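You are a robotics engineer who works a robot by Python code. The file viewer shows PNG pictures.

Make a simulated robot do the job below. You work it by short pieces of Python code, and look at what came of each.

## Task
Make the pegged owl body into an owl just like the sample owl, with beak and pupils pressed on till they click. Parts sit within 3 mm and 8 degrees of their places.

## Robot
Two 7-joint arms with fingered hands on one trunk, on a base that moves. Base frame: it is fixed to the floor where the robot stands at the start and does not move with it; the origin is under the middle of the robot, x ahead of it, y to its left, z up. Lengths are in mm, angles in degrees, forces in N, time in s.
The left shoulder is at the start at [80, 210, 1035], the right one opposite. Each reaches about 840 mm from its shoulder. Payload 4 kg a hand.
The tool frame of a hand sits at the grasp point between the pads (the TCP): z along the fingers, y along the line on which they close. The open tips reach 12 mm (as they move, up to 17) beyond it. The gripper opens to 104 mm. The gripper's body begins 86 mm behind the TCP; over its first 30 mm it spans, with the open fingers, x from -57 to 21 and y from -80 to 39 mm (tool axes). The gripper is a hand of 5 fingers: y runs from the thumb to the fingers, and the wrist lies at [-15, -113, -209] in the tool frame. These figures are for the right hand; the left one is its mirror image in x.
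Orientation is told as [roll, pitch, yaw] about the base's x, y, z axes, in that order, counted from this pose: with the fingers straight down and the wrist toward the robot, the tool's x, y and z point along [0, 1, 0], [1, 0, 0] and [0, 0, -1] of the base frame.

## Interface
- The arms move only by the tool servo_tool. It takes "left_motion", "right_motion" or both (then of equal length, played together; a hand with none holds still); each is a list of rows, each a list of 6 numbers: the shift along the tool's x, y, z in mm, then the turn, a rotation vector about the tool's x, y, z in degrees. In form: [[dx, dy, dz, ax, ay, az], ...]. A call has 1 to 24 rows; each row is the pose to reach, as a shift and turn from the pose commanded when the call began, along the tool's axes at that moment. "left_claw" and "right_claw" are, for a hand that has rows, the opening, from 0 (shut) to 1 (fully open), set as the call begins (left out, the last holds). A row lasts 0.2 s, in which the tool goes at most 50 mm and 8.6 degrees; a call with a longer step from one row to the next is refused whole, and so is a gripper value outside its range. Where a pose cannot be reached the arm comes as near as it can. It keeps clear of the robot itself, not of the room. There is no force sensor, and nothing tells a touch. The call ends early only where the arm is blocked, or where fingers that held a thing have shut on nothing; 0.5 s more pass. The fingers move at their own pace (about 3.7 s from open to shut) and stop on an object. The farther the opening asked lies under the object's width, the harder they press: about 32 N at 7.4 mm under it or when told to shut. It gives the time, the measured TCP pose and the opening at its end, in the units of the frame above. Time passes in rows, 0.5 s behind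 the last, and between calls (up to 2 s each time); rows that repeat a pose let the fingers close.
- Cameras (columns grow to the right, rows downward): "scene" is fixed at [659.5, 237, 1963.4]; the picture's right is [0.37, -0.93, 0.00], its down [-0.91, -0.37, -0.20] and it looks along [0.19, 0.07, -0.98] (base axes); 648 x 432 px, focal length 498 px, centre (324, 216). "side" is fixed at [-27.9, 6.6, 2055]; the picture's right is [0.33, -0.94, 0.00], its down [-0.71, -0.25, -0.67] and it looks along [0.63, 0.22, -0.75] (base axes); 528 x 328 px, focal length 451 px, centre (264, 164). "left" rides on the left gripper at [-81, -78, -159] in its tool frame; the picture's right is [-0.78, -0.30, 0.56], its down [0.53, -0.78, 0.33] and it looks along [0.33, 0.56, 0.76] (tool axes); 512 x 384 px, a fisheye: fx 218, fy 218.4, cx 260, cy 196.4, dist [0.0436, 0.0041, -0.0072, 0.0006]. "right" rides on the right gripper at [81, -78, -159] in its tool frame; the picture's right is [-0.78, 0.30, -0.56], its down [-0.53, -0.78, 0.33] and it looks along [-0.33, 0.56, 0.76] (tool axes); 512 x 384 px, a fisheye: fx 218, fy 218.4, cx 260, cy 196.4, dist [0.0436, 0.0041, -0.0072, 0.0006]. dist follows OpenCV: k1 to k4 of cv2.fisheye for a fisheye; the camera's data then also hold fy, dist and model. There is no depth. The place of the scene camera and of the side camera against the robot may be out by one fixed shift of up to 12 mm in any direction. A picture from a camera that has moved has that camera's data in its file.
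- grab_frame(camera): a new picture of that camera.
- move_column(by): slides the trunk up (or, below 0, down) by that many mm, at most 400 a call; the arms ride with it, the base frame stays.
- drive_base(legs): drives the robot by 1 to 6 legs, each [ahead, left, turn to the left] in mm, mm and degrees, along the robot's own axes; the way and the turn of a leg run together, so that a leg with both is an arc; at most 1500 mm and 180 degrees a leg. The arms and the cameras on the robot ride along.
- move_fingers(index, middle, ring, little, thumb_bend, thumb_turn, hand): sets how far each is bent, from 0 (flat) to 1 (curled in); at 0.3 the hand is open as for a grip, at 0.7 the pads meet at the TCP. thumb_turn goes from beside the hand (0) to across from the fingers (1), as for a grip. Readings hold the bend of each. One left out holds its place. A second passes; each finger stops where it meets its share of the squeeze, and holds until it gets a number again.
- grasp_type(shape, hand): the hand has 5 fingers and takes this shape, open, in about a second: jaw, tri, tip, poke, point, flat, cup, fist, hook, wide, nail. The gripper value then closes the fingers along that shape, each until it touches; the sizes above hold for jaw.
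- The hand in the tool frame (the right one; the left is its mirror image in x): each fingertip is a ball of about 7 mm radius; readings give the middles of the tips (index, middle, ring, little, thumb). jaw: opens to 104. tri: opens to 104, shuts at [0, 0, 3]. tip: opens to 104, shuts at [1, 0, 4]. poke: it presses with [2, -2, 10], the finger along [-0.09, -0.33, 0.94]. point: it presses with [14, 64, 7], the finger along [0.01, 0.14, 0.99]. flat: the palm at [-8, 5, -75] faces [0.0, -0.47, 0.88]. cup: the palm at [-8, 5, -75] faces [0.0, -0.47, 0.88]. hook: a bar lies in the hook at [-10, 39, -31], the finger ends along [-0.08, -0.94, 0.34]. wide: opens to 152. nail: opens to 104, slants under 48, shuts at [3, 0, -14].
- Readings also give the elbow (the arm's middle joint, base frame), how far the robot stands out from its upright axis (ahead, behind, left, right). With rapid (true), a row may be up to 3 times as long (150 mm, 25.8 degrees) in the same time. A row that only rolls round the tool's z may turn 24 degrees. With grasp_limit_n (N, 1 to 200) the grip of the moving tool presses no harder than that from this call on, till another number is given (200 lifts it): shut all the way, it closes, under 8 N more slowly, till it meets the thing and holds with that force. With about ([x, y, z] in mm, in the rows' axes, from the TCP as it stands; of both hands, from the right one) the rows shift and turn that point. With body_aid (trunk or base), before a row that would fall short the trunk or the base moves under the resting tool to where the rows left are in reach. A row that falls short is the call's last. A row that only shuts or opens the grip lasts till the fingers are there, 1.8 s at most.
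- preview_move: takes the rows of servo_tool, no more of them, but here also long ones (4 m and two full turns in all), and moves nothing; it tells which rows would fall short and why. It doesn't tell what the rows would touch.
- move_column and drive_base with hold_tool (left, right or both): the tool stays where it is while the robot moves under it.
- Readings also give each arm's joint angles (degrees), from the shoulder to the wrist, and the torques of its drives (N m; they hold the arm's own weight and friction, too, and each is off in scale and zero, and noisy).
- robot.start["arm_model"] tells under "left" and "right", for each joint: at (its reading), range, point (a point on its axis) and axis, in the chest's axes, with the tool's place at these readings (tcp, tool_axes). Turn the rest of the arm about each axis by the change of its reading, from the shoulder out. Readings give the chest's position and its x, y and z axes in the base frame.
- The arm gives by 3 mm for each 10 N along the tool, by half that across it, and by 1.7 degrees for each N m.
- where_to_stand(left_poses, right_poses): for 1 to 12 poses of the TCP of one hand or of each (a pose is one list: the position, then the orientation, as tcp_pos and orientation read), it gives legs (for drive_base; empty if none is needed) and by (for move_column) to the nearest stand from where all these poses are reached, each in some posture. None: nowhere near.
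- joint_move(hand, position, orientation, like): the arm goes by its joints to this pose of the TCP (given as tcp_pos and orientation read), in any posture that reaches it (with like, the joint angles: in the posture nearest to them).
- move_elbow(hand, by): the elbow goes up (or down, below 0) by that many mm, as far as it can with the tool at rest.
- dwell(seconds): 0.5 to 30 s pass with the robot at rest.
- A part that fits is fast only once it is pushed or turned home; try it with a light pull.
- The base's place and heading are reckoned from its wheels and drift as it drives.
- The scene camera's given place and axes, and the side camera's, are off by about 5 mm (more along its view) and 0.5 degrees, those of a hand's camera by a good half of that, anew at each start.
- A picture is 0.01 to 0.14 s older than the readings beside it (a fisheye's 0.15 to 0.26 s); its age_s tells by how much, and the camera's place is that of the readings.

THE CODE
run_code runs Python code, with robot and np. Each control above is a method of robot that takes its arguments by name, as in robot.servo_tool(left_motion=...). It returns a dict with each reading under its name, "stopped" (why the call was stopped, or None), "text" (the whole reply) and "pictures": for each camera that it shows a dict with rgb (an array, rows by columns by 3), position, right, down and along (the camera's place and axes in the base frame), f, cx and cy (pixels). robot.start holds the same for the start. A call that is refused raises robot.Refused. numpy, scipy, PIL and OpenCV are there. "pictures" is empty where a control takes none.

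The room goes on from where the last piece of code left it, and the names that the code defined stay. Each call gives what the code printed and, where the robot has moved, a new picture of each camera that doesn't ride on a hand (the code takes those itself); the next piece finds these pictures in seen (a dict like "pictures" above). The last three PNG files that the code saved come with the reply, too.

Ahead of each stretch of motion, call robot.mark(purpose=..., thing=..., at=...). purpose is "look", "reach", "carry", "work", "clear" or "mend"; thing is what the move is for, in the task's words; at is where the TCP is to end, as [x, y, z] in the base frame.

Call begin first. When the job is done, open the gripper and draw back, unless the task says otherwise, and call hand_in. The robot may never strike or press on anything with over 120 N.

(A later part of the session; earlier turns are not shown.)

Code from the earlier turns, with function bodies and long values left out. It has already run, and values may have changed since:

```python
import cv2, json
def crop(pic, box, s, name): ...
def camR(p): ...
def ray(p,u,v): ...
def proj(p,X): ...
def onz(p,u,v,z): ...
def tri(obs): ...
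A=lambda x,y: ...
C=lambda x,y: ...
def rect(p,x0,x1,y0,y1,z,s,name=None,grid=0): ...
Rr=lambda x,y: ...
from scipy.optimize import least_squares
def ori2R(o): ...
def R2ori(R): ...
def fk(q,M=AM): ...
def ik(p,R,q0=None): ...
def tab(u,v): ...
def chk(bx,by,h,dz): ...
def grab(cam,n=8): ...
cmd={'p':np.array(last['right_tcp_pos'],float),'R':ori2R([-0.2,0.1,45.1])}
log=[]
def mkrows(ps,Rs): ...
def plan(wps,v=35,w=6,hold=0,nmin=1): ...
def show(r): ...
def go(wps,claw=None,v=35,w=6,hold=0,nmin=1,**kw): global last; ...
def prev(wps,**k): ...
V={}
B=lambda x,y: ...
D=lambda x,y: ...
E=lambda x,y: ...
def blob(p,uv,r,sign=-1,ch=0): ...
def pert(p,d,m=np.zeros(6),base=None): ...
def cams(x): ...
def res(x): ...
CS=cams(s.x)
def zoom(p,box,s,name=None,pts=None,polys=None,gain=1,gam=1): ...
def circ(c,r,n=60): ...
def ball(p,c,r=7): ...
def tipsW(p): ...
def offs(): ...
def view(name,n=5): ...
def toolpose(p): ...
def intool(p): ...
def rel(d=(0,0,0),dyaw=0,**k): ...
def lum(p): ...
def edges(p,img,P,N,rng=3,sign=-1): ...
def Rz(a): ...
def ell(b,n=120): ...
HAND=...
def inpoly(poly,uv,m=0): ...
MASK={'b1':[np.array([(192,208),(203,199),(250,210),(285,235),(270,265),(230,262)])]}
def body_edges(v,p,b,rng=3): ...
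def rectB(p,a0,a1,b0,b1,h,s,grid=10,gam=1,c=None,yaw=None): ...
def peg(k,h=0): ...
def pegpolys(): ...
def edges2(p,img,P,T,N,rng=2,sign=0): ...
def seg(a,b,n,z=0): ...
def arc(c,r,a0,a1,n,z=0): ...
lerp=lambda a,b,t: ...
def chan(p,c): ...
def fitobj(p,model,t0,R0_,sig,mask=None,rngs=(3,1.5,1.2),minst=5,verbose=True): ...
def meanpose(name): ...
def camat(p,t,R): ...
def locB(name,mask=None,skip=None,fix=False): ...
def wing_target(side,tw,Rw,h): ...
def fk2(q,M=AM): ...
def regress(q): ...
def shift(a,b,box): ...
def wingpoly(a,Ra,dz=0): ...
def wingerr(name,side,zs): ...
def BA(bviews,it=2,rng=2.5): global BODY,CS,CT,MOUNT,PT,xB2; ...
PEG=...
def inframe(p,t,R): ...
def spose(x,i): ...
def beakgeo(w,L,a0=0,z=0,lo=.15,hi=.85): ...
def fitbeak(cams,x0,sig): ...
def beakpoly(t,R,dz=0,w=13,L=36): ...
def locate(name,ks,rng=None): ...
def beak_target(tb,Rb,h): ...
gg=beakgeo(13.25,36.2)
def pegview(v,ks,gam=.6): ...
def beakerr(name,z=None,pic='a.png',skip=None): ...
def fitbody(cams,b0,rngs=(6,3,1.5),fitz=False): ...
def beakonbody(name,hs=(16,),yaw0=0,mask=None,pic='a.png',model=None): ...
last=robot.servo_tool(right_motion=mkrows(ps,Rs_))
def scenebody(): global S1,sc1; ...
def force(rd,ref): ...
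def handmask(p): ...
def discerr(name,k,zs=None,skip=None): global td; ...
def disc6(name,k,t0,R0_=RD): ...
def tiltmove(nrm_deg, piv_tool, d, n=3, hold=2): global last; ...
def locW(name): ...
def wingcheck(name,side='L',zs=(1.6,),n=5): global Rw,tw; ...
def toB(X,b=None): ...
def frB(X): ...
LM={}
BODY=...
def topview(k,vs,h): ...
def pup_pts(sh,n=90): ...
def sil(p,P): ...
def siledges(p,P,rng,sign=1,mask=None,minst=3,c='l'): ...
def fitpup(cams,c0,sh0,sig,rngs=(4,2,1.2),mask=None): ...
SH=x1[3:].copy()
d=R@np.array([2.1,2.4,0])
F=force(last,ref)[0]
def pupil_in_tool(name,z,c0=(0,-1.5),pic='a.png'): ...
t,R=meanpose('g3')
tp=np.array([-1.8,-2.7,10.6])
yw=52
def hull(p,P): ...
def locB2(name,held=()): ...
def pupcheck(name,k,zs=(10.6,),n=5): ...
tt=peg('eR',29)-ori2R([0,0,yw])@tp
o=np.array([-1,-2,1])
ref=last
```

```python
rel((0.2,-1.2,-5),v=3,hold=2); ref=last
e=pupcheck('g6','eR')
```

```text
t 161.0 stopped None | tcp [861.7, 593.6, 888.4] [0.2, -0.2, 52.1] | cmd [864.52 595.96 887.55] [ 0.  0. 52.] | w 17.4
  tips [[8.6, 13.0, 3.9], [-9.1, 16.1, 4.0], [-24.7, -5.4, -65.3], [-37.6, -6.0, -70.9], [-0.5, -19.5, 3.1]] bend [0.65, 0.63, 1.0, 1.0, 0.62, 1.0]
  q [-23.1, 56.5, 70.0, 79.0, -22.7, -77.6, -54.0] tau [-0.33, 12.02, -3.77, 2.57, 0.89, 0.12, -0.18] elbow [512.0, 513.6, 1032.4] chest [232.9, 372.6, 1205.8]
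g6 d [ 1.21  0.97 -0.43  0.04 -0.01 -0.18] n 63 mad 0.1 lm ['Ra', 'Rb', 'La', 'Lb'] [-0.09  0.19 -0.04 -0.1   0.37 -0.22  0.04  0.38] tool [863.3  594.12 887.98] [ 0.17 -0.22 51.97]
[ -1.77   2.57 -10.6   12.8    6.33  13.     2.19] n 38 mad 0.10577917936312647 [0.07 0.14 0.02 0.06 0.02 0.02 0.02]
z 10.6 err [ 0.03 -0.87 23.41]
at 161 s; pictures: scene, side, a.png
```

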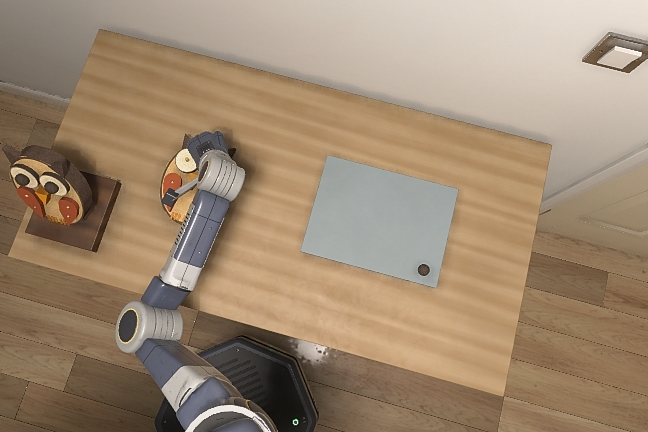

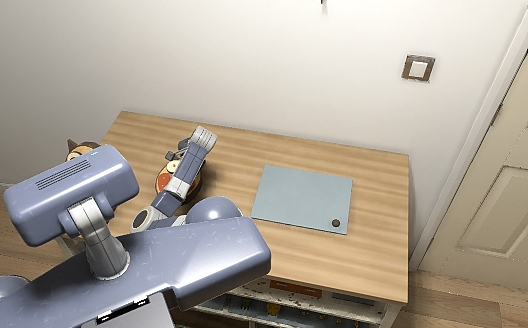

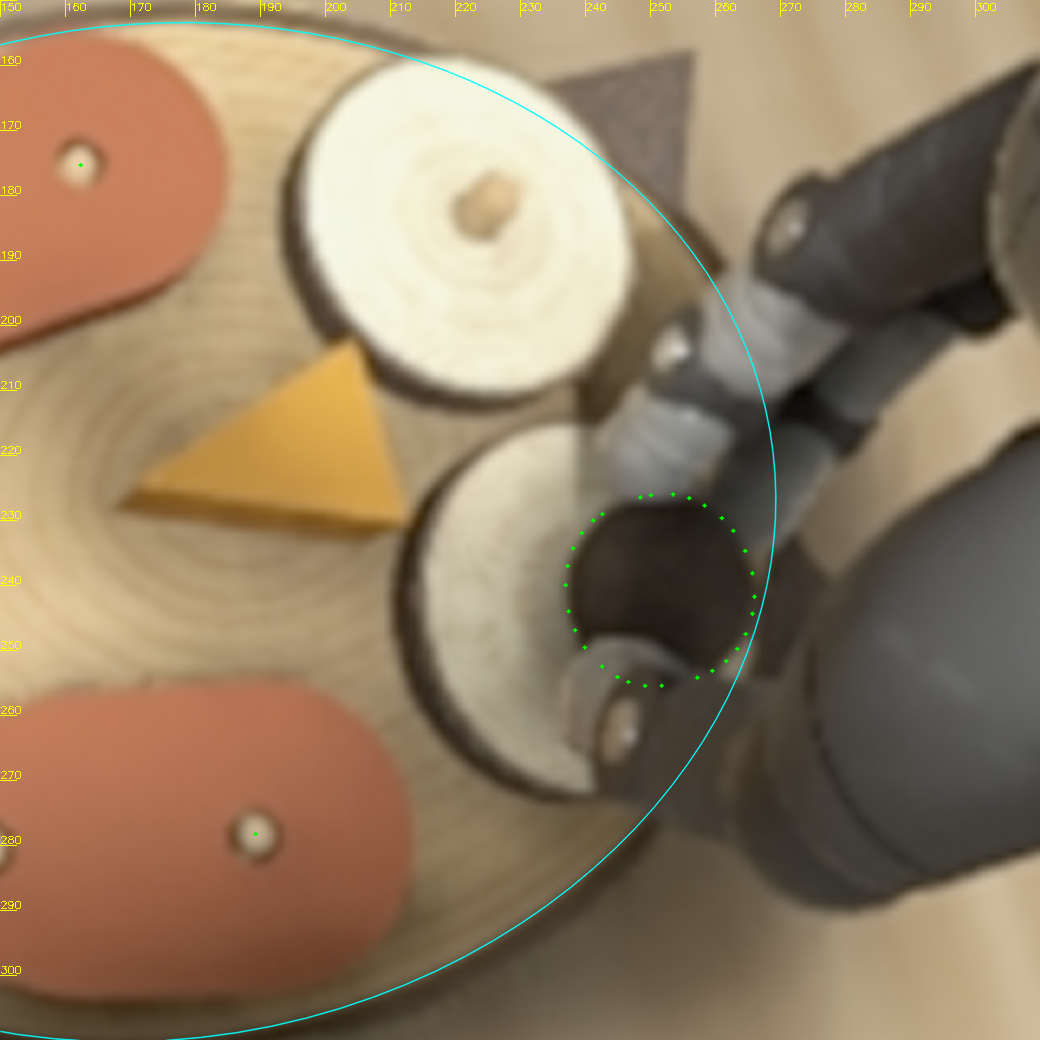

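```python
rel((0,0.45,-2.7),nmin=2,hold=2); ref=last
e=pupcheck('g7','eR')
if np.hypot(e[0],e[1])<0.75:
    rel((-e[0]*.3,-e[1]*.3,-4.5),v=2,hold=2); print('F',force(last,ref)[0])
    e=pupcheck('g8','eR')
```

```text
t 161.9 stopped None | tcp [863.1, 594.6, 886.5] [0.2, -0.2, 52.1] | cmd [864.52 596.41 884.85] [ 0.  0. 52.] | w 17.4
  tips [[8.6, 13.0, 3.9], [-9.1, 16.1, 4.0], [-24.7, -5.4, -65.3], [-37.6, -6.0, -70.9], [-0.5, -19.5, 3.1]] bend [0.65, 0.63, 1.0, 1.0, 0.62, 1.0]
  q [-23.3, 57.0, 71.2, 78.7, -23.3, -76.8, -54.7] tau [0.11, 11.95, -4.09, 2.09, 0.92, 0.17, -0.17] elbow [508.1, 516.4, 1035.8] chest [232.8, 374.1, 1205.5]
g7 d [-0.2  -0.   -0.66  0.01 -0.01 -0.21] n 64 mad 0.1 lm ['Ra', 'Rb', 'La', 'Lb'] [-0.01  0.05 -0.16  0.05  0.21  0.23  0.31 -0.05] tool [863.27 593.57 885.86] [ 0.15 -0.21 51.92]
[ -1.81   2.53 -10.6   12.83   6.33  13.     2.19] n 38 mad 0.09748231607835517 [0.07 0.13 0.02 0.03 0.02 0.02 0.02]
z 10.6 err [ 0.06 -1.41 21.29]
at 162 s; pictures: scene, side, a.png
```

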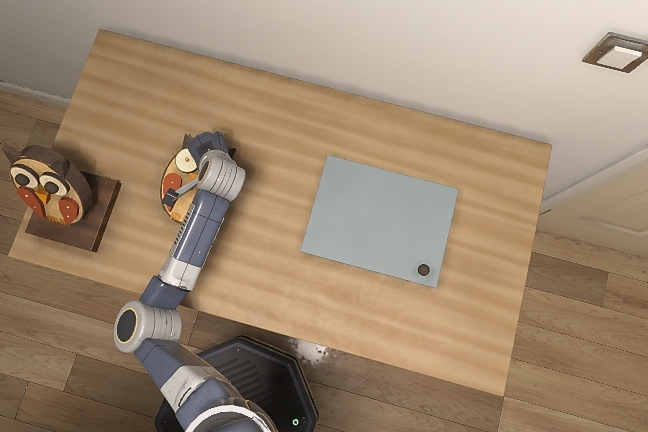

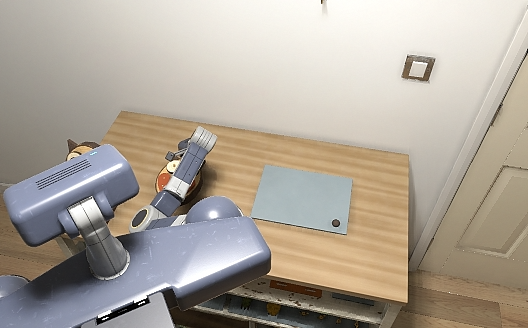

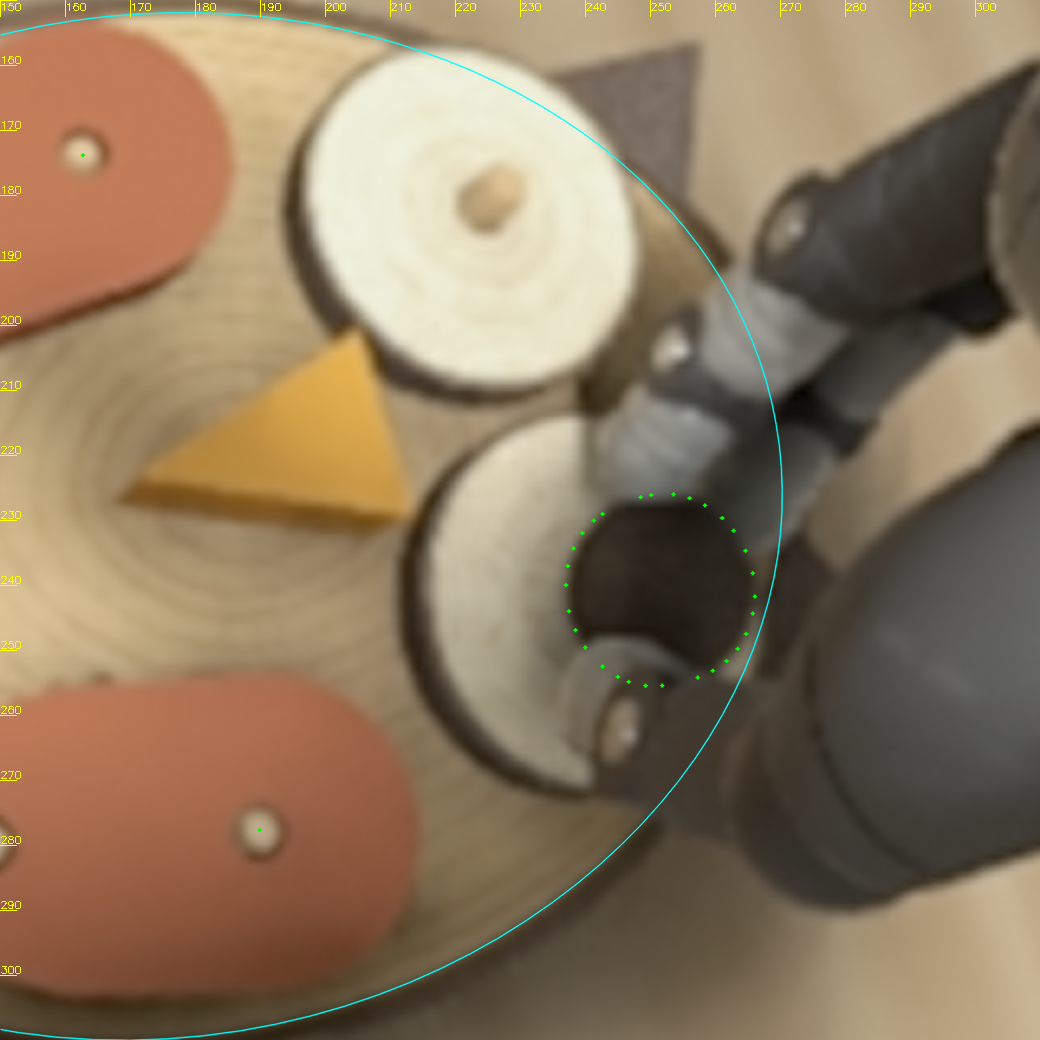

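```python
rel((0,1.05,-0.8),nmin=1,hold=2); ref=last
e=pupcheck('g7b','eR')
if np.hypot(e[0],e[1])<0.8:
    rel((-e[0]*.4,-e[1]*.4,-4),v=2,hold=2); print('F',force(last,ref)[0])
    e=pupcheck('g8','eR')
```

```text
t 162.6 stopped None | tcp [863.1, 593.8, 885.8] [0.2, -0.2, 52.1] | cmd [864.52 597.46 884.05] [ 0.  0. 52.] | w 17.4
  tips [[8.6, 13.0, 3.9], [-9.1, 16.1, 4.0], [-24.7, -5.4, -65.3], [-37.6, -6.0, -70.9], [-0.5, -19.5, 3.1]] bend [0.65, 0.63, 1.0, 1.0, 0.62, 1.0]
  q [-23.4, 56.9, 71.2, 78.6, -23.2, -76.7, -54.7] tau [-0.37, 11.63, -3.81, 2.54, 0.97, 0.09, -0.17] elbow [508.1, 516.4, 1035.8] chest [232.9, 374.1, 1205.5]
g7b d [ 0.78  1.12 -0.68  0.03 -0.   -0.18] n 61 mad 0.09 lm ['Ra', 'Rb', 'La', 'Lb'] [ 0.05 -0.2  -0.11 -0.09  0.46  0.08  0.44  0.27] tool [864.2  594.31 884.83] [ 0.1  -0.25 51.91]
[ -1.82   2.58 -10.6   12.83   6.33  13.     2.19] n 38 mad 0.11701619469932066 [0.07 0.14 0.02 0.03 0.02 0.02 0.02]
z 10.6 err [ 0.97 -0.72 20.26]
at 163 s; pictures: scene, side, a.png
```

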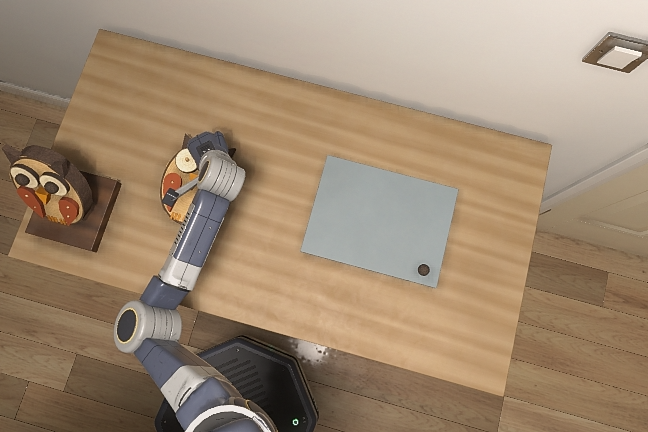

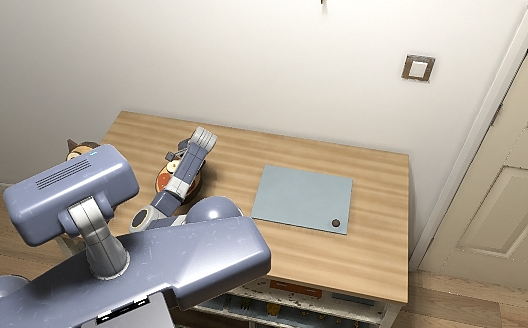

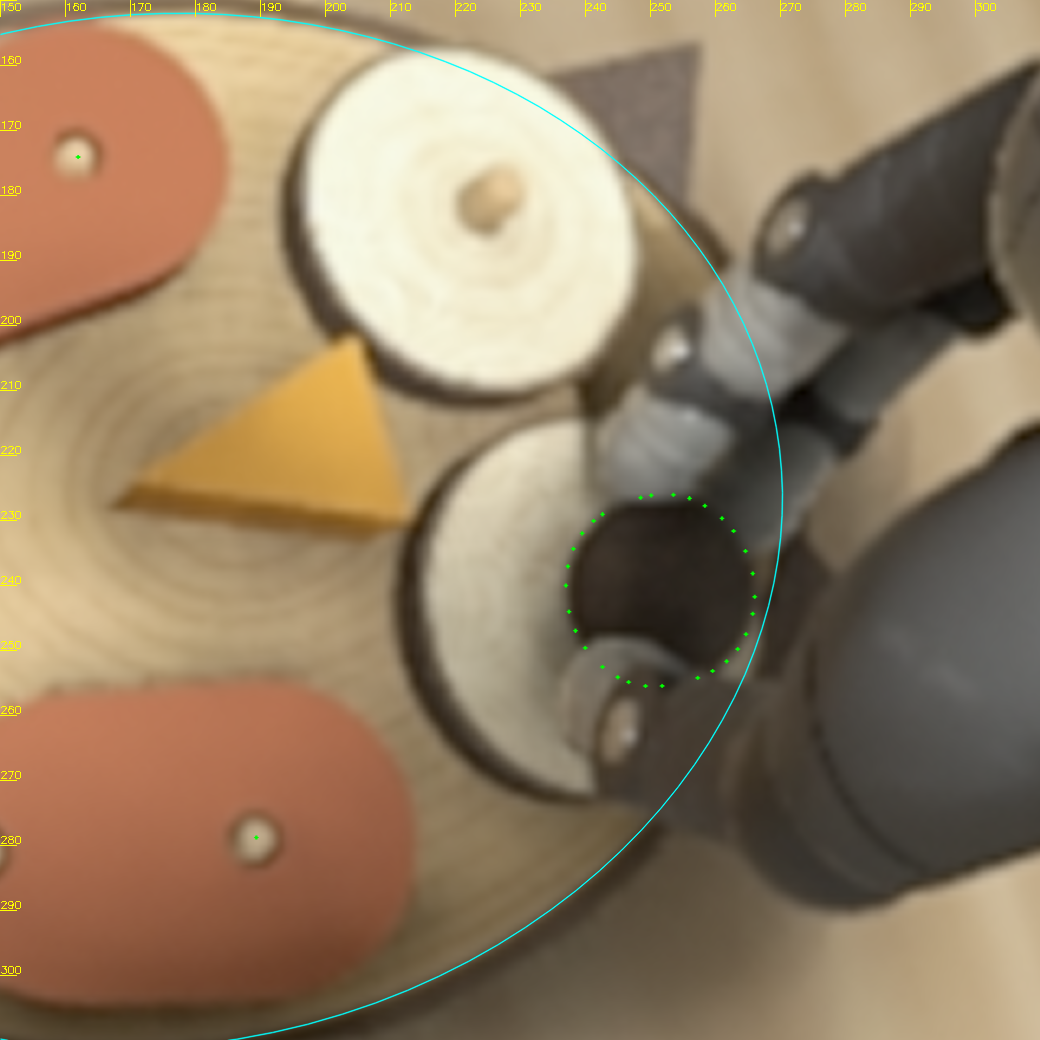

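```python
c=cmd['p'].copy(); ps=[c+[-0.7,0.7,z] for z in (-0.2,-1.0,-2.0,-3.0,-3.6,-3.6,-3.6)]
last=robot.servo_tool(right_motion=mkrows(ps,[cmd['R']]*len(ps))); cmd['p']=ps[-1]; show(last); print('F',force(last,ref)[0])
e=pupcheck('g8','eR')
```

```text
t 164.1 stopped None | tcp [863.1, 596.7, 882.5] [0.2, -0.2, 52.1] | cmd [863.82 598.16 880.45] [ 0.  0. 52.] | w 17.4
  tips [[8.8, 12.9, 4.5], [-9.1, 16.1, 4.0], [-24.7, -5.4, -65.3], [-37.6, -6.0, -70.9], [1.3, -20.3, 3.7]] bend [0.65, 0.63, 1.0, 1.0, 0.62, 1.0]
  q [-23.5, 56.5, 71.3, 78.4, -22.9, -76.2, -54.5] tau [-0.64, 11.45, -3.87, 1.87, 0.94, -0.18, -0.2] elbow [508.4, 514.7, 1033.9] chest [233.0, 374.1, 1205.5]
F [ 0.84 -0.37  0.82]
g8 d [-0.48  0.46 -1.22  0.04 -0.   -0.22] n 63 mad 0.1 lm ['Ra', 'Rb', 'La', 'Lb'] [-0.03 -0.21 -0.16 -0.07  0.37  0.31  0.22  0.13] tool [863.11 595.38 881.45] [ 0.14 -0.23 51.89]
[ -2.13   2.36 -10.6   12.85   6.34  13.     2.19] n 38 mad 0.09702948392867794 [0.06 0.14 0.02 0.02 0.02 0.02 0.02]
z 10.6 err [ 0.27  0.33 16.89]
at 164 s; pictures: scene, side, a.png
```

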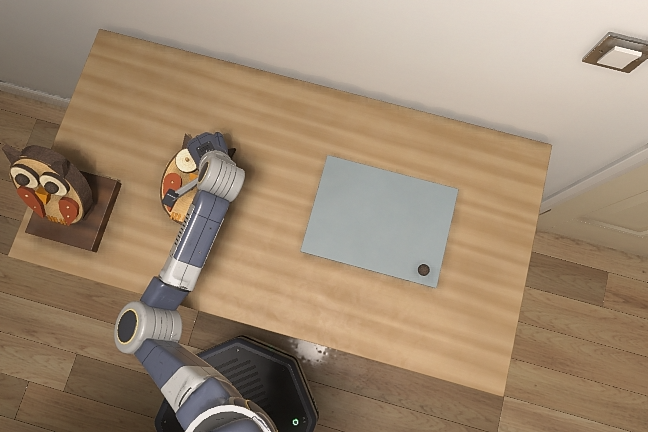

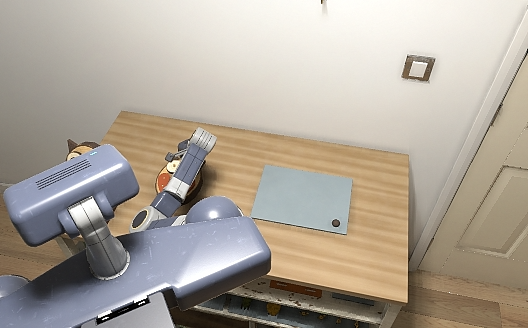

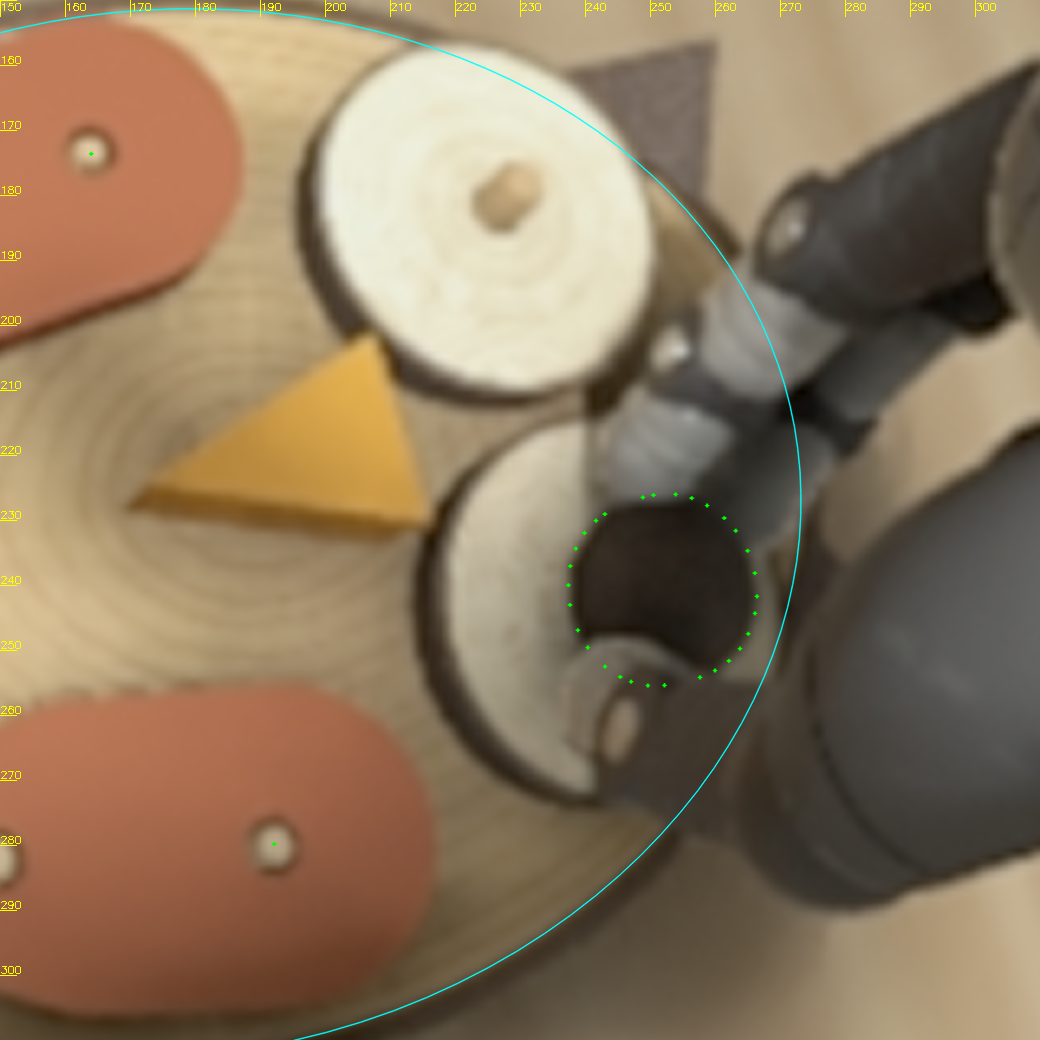

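```python
rel((0,-0.2,-7),v=2.5,hold=2); print('F',force(last,ref)[0])
e=pupcheck('g9','eR')
```

```text
t 165.4 stopped None | tcp [862.1, 595.3, 877.6] [0.2, -0.2, 52.1] | cmd [863.82 597.96 873.45] [ 0.  0. 52.] | w 17.4
  tips [[8.8, 12.9, 4.5], [-9.1, 16.1, 4.0], [-24.7, -5.4, -65.3], [-37.6, -6.0, -70.9], [0.5, -19.3, 2.2]] bend [0.65, 0.64, 1.0, 1.0, 0.62, 1.0]
  q [-23.5, 55.9, 71.5, 77.9, -22.4, -75.5, -54.6] tau [-0.92, 10.95, -3.44, 1.65, 0.74, -0.48, -0.16] elbow [511.0, 513.8, 1033.0] chest [232.9, 374.0, 1205.6]
F [2.01 0.14 1.55]
g9 d [ 0.67  0.7  -1.38  0.04 -0.02 -0.13] n 61 mad 0.1 lm ['Ra', 'Rb', 'La', 'Lb'] [-0.08 -0.01 -0.12 -0.05  0.51  0.19  0.36  0.35] tool [863.24 595.32 875.94] [ 0.13 -0.22 51.98]
[ -2.3    2.22 -10.6   12.85   6.34  13.     2.19] n 37 mad 0.08648154523781386 [0.06 0.14 0.02 0.02 0.02 0.02 0.02]
z 10.6 err [ 0.61  0.28 11.37]
at 165 s; pictures: scene, side, a.png
```

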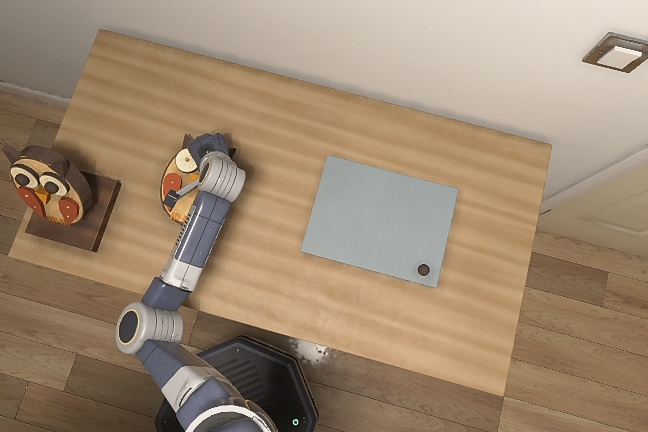

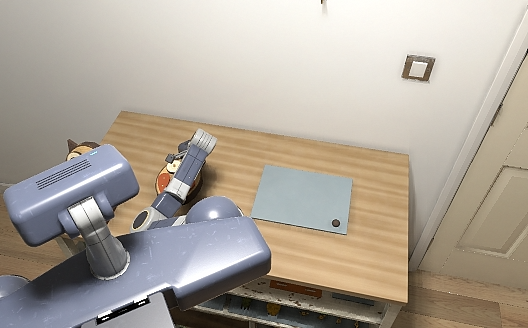

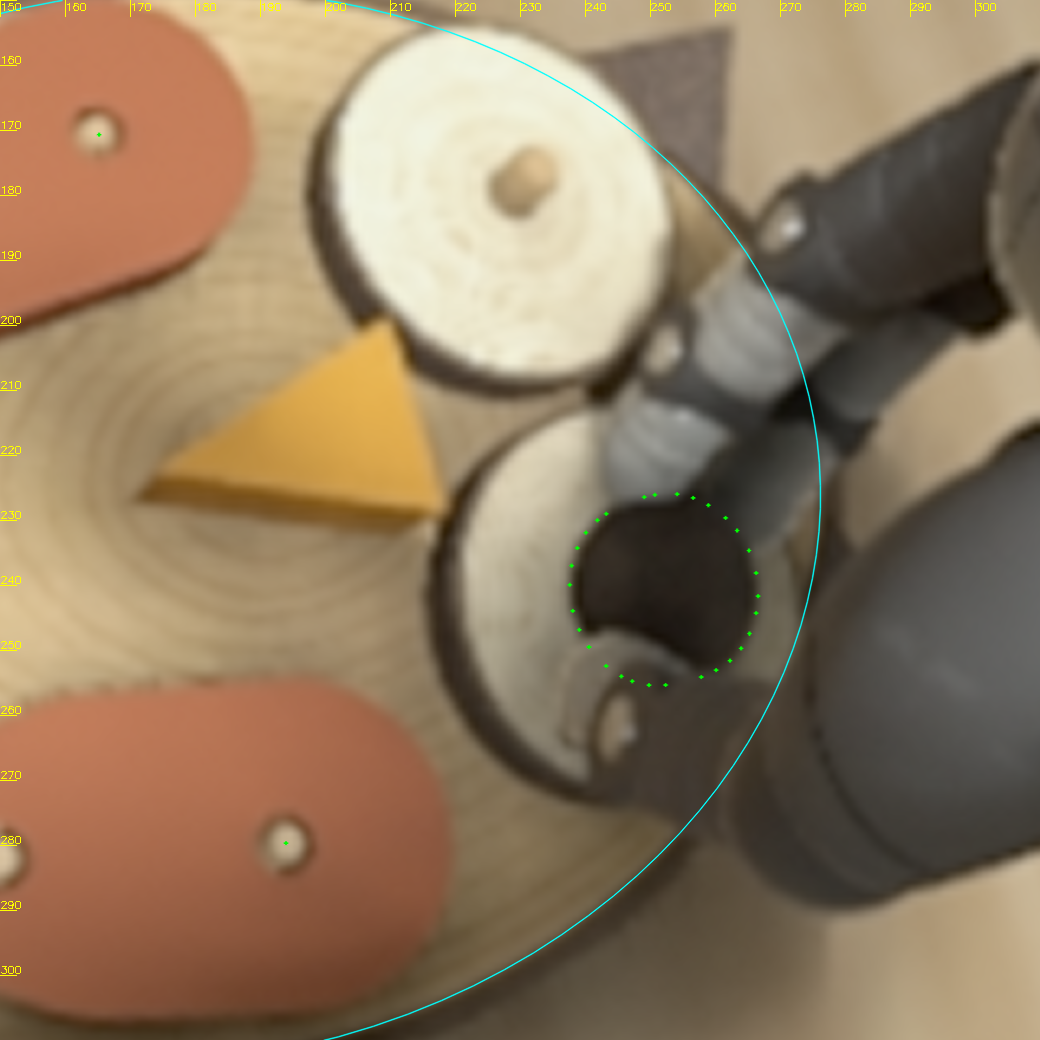

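```python
for p,o,r in log[-26:]:
    print(round(r['time'],1),p.round(1),np.round(o,1),r['right_tcp_pos'],r['right_gripper_width'],r['right_joint torques'][:4])
p=view('now',5); zoom(p,(100,110,400,330),3.5,'a.png',gam=.7)
print(HAND)
```

```text
118.4 [860.9 655.  887.7] [0. 0. 8.] [859.5, 653.9, 889.6] 50.3 [-0.25, 13.07, -4.43, 2.21]
119.7 [860.2 655.3 878.2] [0. 0. 8.] [860.5, 654.0, 880.1] 50.4 [-0.46, 10.98, -3.36, 1.91]
123.0 [859.7 659.1 877.1] [-7.4 -2.5  8.2] [857.0, 656.4, 879.4] 50.4 [-0.39, 12.7, -4.15, 2.38]
124.4 [860.6 658.9 866.3] [-6.  -1.2  8.1] [858.9, 657.4, 868.2] 50.8 [-0.19, 12.44, -4.04, 2.18]
126.7 [860.6 658.9 865.8] [-6.  -1.2  8.1] [858.2, 657.3, 866.9] 66.9 [-0.58, 12.27, -3.72, 2.03]
127.7 [860.6 658.9 893.8] [-2.  0.  9.] [859.4, 658.3, 896.0] 66.2 [0.12, 12.98, -4.83, 1.85]
131.1 [845.7 263.4 856. ] [ 0.   0.  67.3] [845.1, 262.0, 856.3] 53.7 [-0.5, 9.92, -2.78, 2.51]
132.8 [843.6 264.3 838. ] [ 0.   0.  67.3] [843.6, 263.0, 840.6] 53.9 [-0.78, 8.5, -2.19, 2.02]
135.5 [843.6 264.3 838.5] [ 0.   0.  67.3] [843.2, 263.5, 840.0] 31.4 [-0.08, 9.56, -2.76, 2.1]
136.5 [843.6 264.3 860.5] [ 0.   0.  67.3] [842.3, 262.5, 861.2] 31.6 [-0.19, 10.9, -3.2, 2.4]
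141.0 [779.9 663.1 887.1] [  0.   0. 112.] [778.5, 661.3, 888.9] 31.2 [-0.78, 13.61, -2.59, 2.57]
142.2 [781.4 660.4 877.1] [  0.    0.  110.7] [780.2, 659.5, 877.8] 30.4 [-0.39, 13.52, -2.73, 2.49]
143.1 [781.9 661.9 874.1] [  0.    0.  111.2] [780.5, 660.5, 875.0] 30.6 [0.0, 13.05, -2.5, 2.41]
144.6 [782.4 662.4 869.1] [  0.    0.  111.5] [781.9, 659.0, 870.9] 31.7 [0.92, 13.26, -2.53, 3.04]
145.4 [781.6 662.4 864.1] [  0.    0.  111.5] [780.3, 660.0, 864.9] 31.2 [-0.39, 12.97, -2.2, 2.4]
147.1 [781.4 662.9 864.1] [  0.    0.  111.5] [780.0, 660.7, 867.9] 46.3 [-0.12, 13.7, -2.59, 1.68]
148.2 [781.4 663.9 891.1] [  0.    0.  111.5] [780.5, 662.2, 892.4] 45.9 [-0.29, 13.44, -2.8, 2.43]
152.6 [906.6 332.3 860. ] [ 0.  0. 17.] [905.1, 328.2, 863.7] 38.4 [-0.7, 9.23, -4.18, 2.56]
153.7 [908.3 335.  837. ] [ 0.  0. 17.] [906.2, 331.6, 839.6] 38.4 [0.14, 8.16, -2.98, 2.15]
155.9 [908.3 335.  837. ] [ 0.  0. 17.] [904.7, 331.8, 840.3] 18.4 [-0.32, 8.45, -3.49, 1.97]
157.0 [908.3 335.  859. ] [ 0.  0. 17.] [908.0, 333.5, 858.6] 17.4 [-0.35, 10.01, -4.16, 2.49]
160.1 [864.3 597.2 892.6] [ 0.  0. 52.] [862.4, 595.0, 892.7] 17.4 [-0.54, 11.68, -3.83, 2.63]
161.0 [864.5 596.  887.6] [ 0.  0. 52.] [861.7, 593.6, 888.4] 17.4 [-0.33, 12.02, -3.77, 2.57]
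161.9 [864.5 596.4 884.9] [ 0.  0. 52.] [863.1, 594.6, 886.5] 17.4 [0.11, 11.95, -4.09, 2.09]
162.6 [864.5 597.5 884.1] [ 0.  0. 52.] [863.1, 593.8, 885.8] 17.4 [-0.37, 11.63, -3.81, 2.54]
165.4 [863.8 598.  873.5] [ 0.  0. 52.] [862.1, 595.3, 877.6] 17.4 [-0.92, 10.95, -3.44, 1.65]
[[240. 215.]
 [246. 195.]
 [258. 172.]
 [278. 158.]
 [315. 150.]
 [350. 150.]
 [512. 240.]
 [512. 384.]
 [365. 384.]
 [330. 310.]
 [280. 306.]
 [220. 315.]
 [222. 270.]
 [232. 252.]
 [270. 255.]
 [275. 235.]
 [258. 232.]]
at 165 s; pictures: a.png
```

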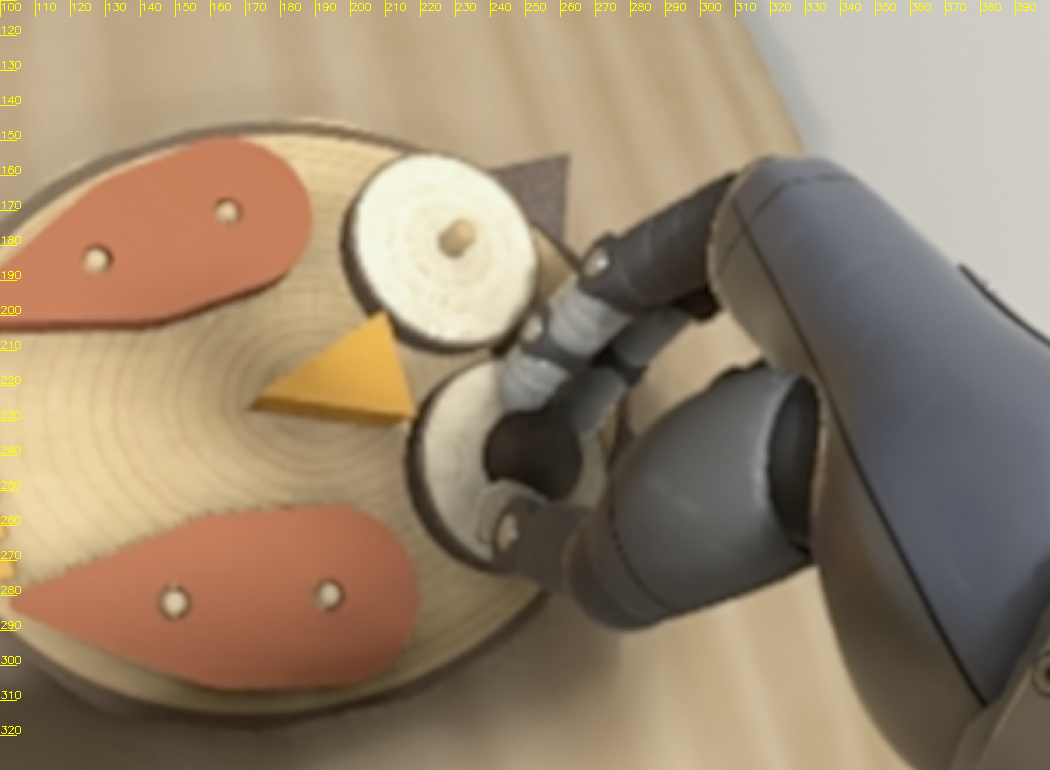

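```python
robot.mark(purpose='work',thing='pupil',at=[863.5,594,893])
go([[863.82,597.96,874,0,0,52]],claw=0.29,hold=2)
go([[863.8,597.2,893,0,0,52]],v=9)
go([[863.8,597.2,893,0,0,52]],claw=0.0,hold=2,grasp_limit_n=15)
ref=last
p=view('pp1',5); t,R=locB2('pp1'); print(last['right_fingertips'])
print('peg in tool',R.T@(peg('eR',24)-t))
zoom(CS['pp1'],(150,150,330,310),6,'a.png',pts=list(sil(CS['pp1'],pup_pts(SH)+peg('eR',10.5))[::2]),gam=.7)
```

```text
t 167.5 stopped None | tcp [863.5, 595.1, 876.1] [0.1, 0.0, 52.1] | cmd [863.82 597.96 874.  ] [ 0.  0. 52.] | w 28.1
  tips [[7.9, 22.3, 4.4], [-9.1, 21.1, 3.6], [-25.2, -7.5, -57.6], [-36.2, -8.0, -63.0], [-0.1, -22.2, 2.6]] bend [0.59, 0.59, 0.96, 0.97, 0.59, 1.0]
  q [-23.5, 55.9, 71.4, 77.7, -22.6, -75.5, -54.5] tau [0.3, 11.27, -3.55, 1.8, 0.55, 0.06, -0.19] elbow [511.0, 513.8, 1033.0] chest [232.5, 374.0, 1205.6]
t 168.4 stopped None | tcp [863.7, 595.7, 895.3] [0.1, -0.1, 52.0] | cmd [863.8 597.2 893. ] [ 0.  0. 52.] | w 29.0
  tips [[7.9, 22.3, 4.4], [-8.6, 22.3, 4.0], [-24.8, -7.4, -55.1], [-36.6, -7.6, -62.2], [0.1, -22.7, 2.9]] bend [0.58, 0.59, 0.95, 0.96, 0.59, 1.0]
  q [-23.1, 57.5, 70.0, 79.1, -23.8, -78.0, -53.9] tau [0.2, 12.06, -4.01, 2.15, 0.83, 0.08, -0.22] elbow [513.3, 517.3, 1038.7] chest [232.8, 374.1, 1205.5]
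t 170.3 stopped None | tcp [863.2, 595.8, 895.7] [0.2, -0.1, 52.1] | cmd [863.8 597.2 893. ] [ 0.  0. 52.] | w 0.0
  tips [[8.3, 0.6, 4.6], [-10.0, 2.2, 3.6], [-24.5, -7.2, -59.5], [-36.4, -8.6, -65.9], [-1.1, -5.9, 3.3]] bend [0.7, 0.71, 0.98, 0.99, 0.7, 1.0]
  q [-23.2, 57.5, 69.9, 79.2, -23.8, -78.1, -53.9] tau [-0.41, 12.06, -4.11, 2.51, 0.88, 0.13, -0.2] elbow [513.3, 517.3, 1038.7] chest [232.8, 374.1, 1205.5]
pp1 d [-0.08  0.79 -0.98  0.02 -0.01 -0.14] n 66 mad 0.1 lm ['Ra', 'Rb', 'La', 'Lb'] [-0.11  0.09 -0.09 -0.02  0.27  0.08  0.22  0.25] tool [863.26 595.   894.16] [ 0.15 -0.06 51.95]
[[8.3, 0.6, 4.6], [-10.0, 2.2, 3.6], [-24.5, -7.2, -59.5], [-36.4, -8.6, -65.9], [-1.1, -5.9, 3.3]]
peg in tool [-1.79 -2.56 16.2 ]
at 171 s; pictures: scene, side, a.png
```

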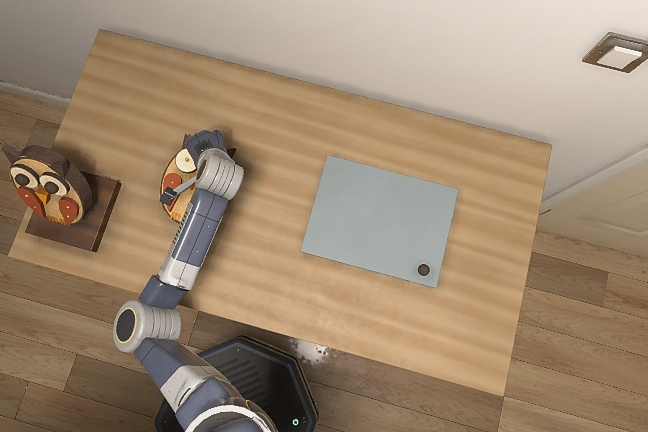

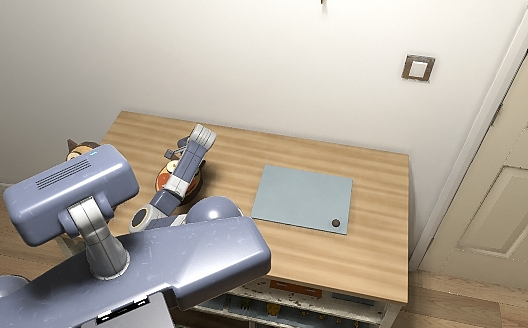

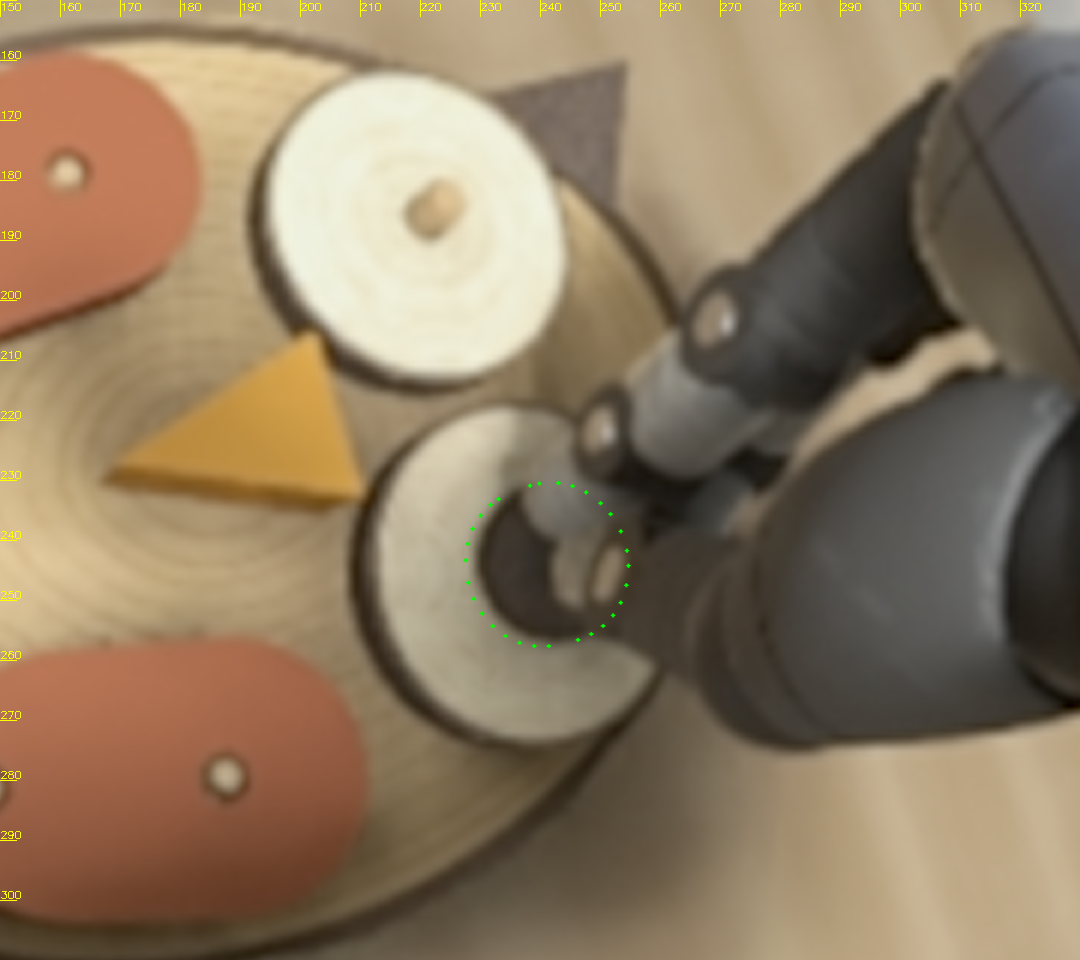

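```python
HS=np.array([[235,236],[240,215],[246,195],[258,172],[512,240],[512,384],[270,300],[250,260],[243,254],[240,246]],float)
robot.mark(purpose='work',thing='pupil',at=[863.5,594,886])
go([[864.0,596.3,879,0,0,52]],v=3,hold=1)
print(force(last,ref)[0])
p=view('pp2',5); t,R=locB2('pp2'); print('peg in tool',R.T@(peg('eR',24)-t))
zoom(CS['pp2'],(150,150,330,310),6,'a.png',pts=list(sil(CS['pp2'],pup_pts(SH)+peg('eR',10.5))[::2]),gam=.7)
```

```text
t 172.6 stopped None | tcp [862.6, 595.1, 890.0] [-0.2, -0.3, 52.0] | cmd [864.  596.3 879. ] [ 0.  0. 52.] | w 0.0
  tips [[8.2, -1.3, 3.4], [-9.0, 1.4, 2.1], [-25.3, -4.9, -62.9], [-36.9, -5.9, -68.6], [-1.6, -5.3, 2.6]] bend [0.71, 0.72, 1.0, 1.0, 0.7, 1.0]
  q [-22.9, 56.6, 70.1, 78.3, -22.9, -76.9, -53.8] tau [0.76, 5.37, -0.28, -1.51, -0.54, 0.02, -0.39] elbow [513.6, 513.7, 1035.8] chest [229.2, 371.4, 1205.9]
[-4.16 -1.77 17.92]
pp2 d [-0.32  0.35 -0.96  0.07 -0.   -0.15] n 64 mad 0.1 lm ['Ra', 'Rb', 'La', 'Lb'] [-0.07 -0.22 -0.11 -0.11  0.21  0.18  0.1   0.32] tool [862.63 594.72 888.56] [-0.11 -0.37 51.87]
peg in tool [-2.06 -1.99 10.6 ]
at 173 s; pictures: scene, side, a.png
```

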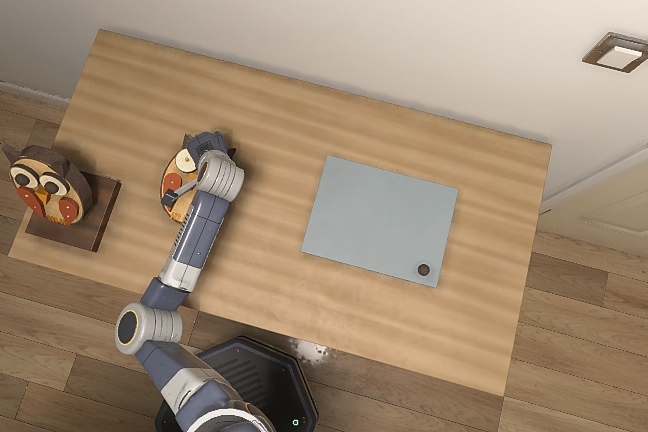

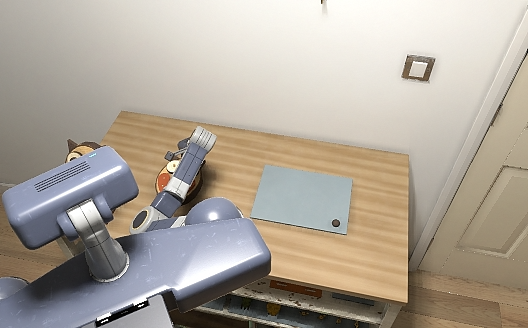

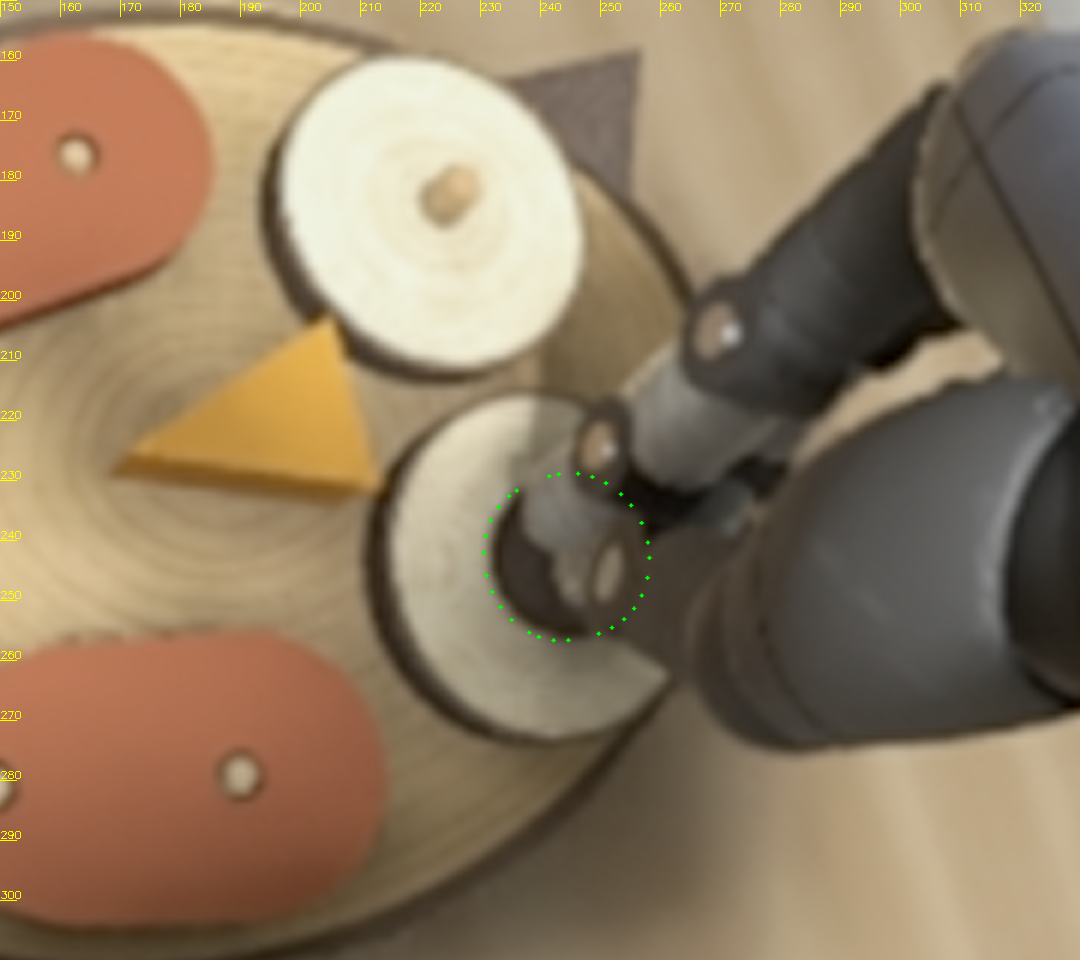

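```python
go([[863.6,596.0,870.5,0,0,52]],v=2.5,hold=1)
print(force(last,ref)[0])
p=view('pp3',5); t,R=locB2('pp3'); print('peg in tool',R.T@(peg('eR',24)-t))
HS=np.array([[232,232],[240,215],[246,195],[258,172],[512,240],[512,384],[270,300],[247,260],[241,250],[238,242]],float)
for nm in ('pp1','pp2','pp3'):
    fitpup([CS[nm]],peg('eR',11),SH,np.array([.05,.05,5,.02,.02,.02,.02]),mask=[HS])
zoom(CS['pp3'],(150,150,330,310),6,'a.png',pts=list(sil(CS['pp3'],pup_pts(SH)+peg('eR',10.5))[::2]),gam=.7)
```

```text
t 174.1 stopped None | tcp [861.5, 594.4, 889.0] [-0.4, -0.8, 51.8] | cmd [863.6 596.  870.5] [ 0.  0. 52.] | w 0.0
  tips [[8.2, 0.4, 3.4], [-8.1, 0.5, 3.7], [-24.6, -5.1, -62.6], [-35.7, -6.0, -68.2], [-0.4, -4.7, 3.1]] bend [0.7, 0.72, 1.0, 1.0, 0.7, 1.0]
  q [-23.0, 56.2, 70.0, 78.5, -22.4, -76.5, -53.9] tau [-0.27, 0.22, 2.55, -4.3, -1.33, -0.96, -0.44] elbow [510.8, 514.6, 1032.8] chest [229.1, 371.6, 1206.1]
[-3.08 -3.   29.24]
pp3 d [ 0.36  0.36 -0.57  0.05  0.   -0.17] n 64 mad 0.09 lm ['Ra', 'Rb', 'La', 'Lb'] [-0.03 -0.08 -0.07  0.08  0.37  0.    0.34  0.39] tool [862.23 593.54 888.56] [-0.32 -0.81 51.66]
peg in tool [-1.61 -0.89 10.61]
[863.08 591.98 868.3   12.85   6.34  13.     2.19] n 30 mad 0.10831803630242381 [0.05 0.07 0.2  0.02 0.02 0.02 0.02]
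[863.08 591.93 866.36  12.85   6.34  13.     2.19] n 25 mad 0.020561233304405846 [0.05 0.05 0.18 0.02 0.02 0.02 0.02]
[863.08 591.9  866.11  12.85   6.34  13.     2.19] n 24 mad 0.08708117680774313 [0.05 0.05 0.18 0.02 0.02 0.02 0.02]
at 174 s; pictures: scene, side, a.png
```

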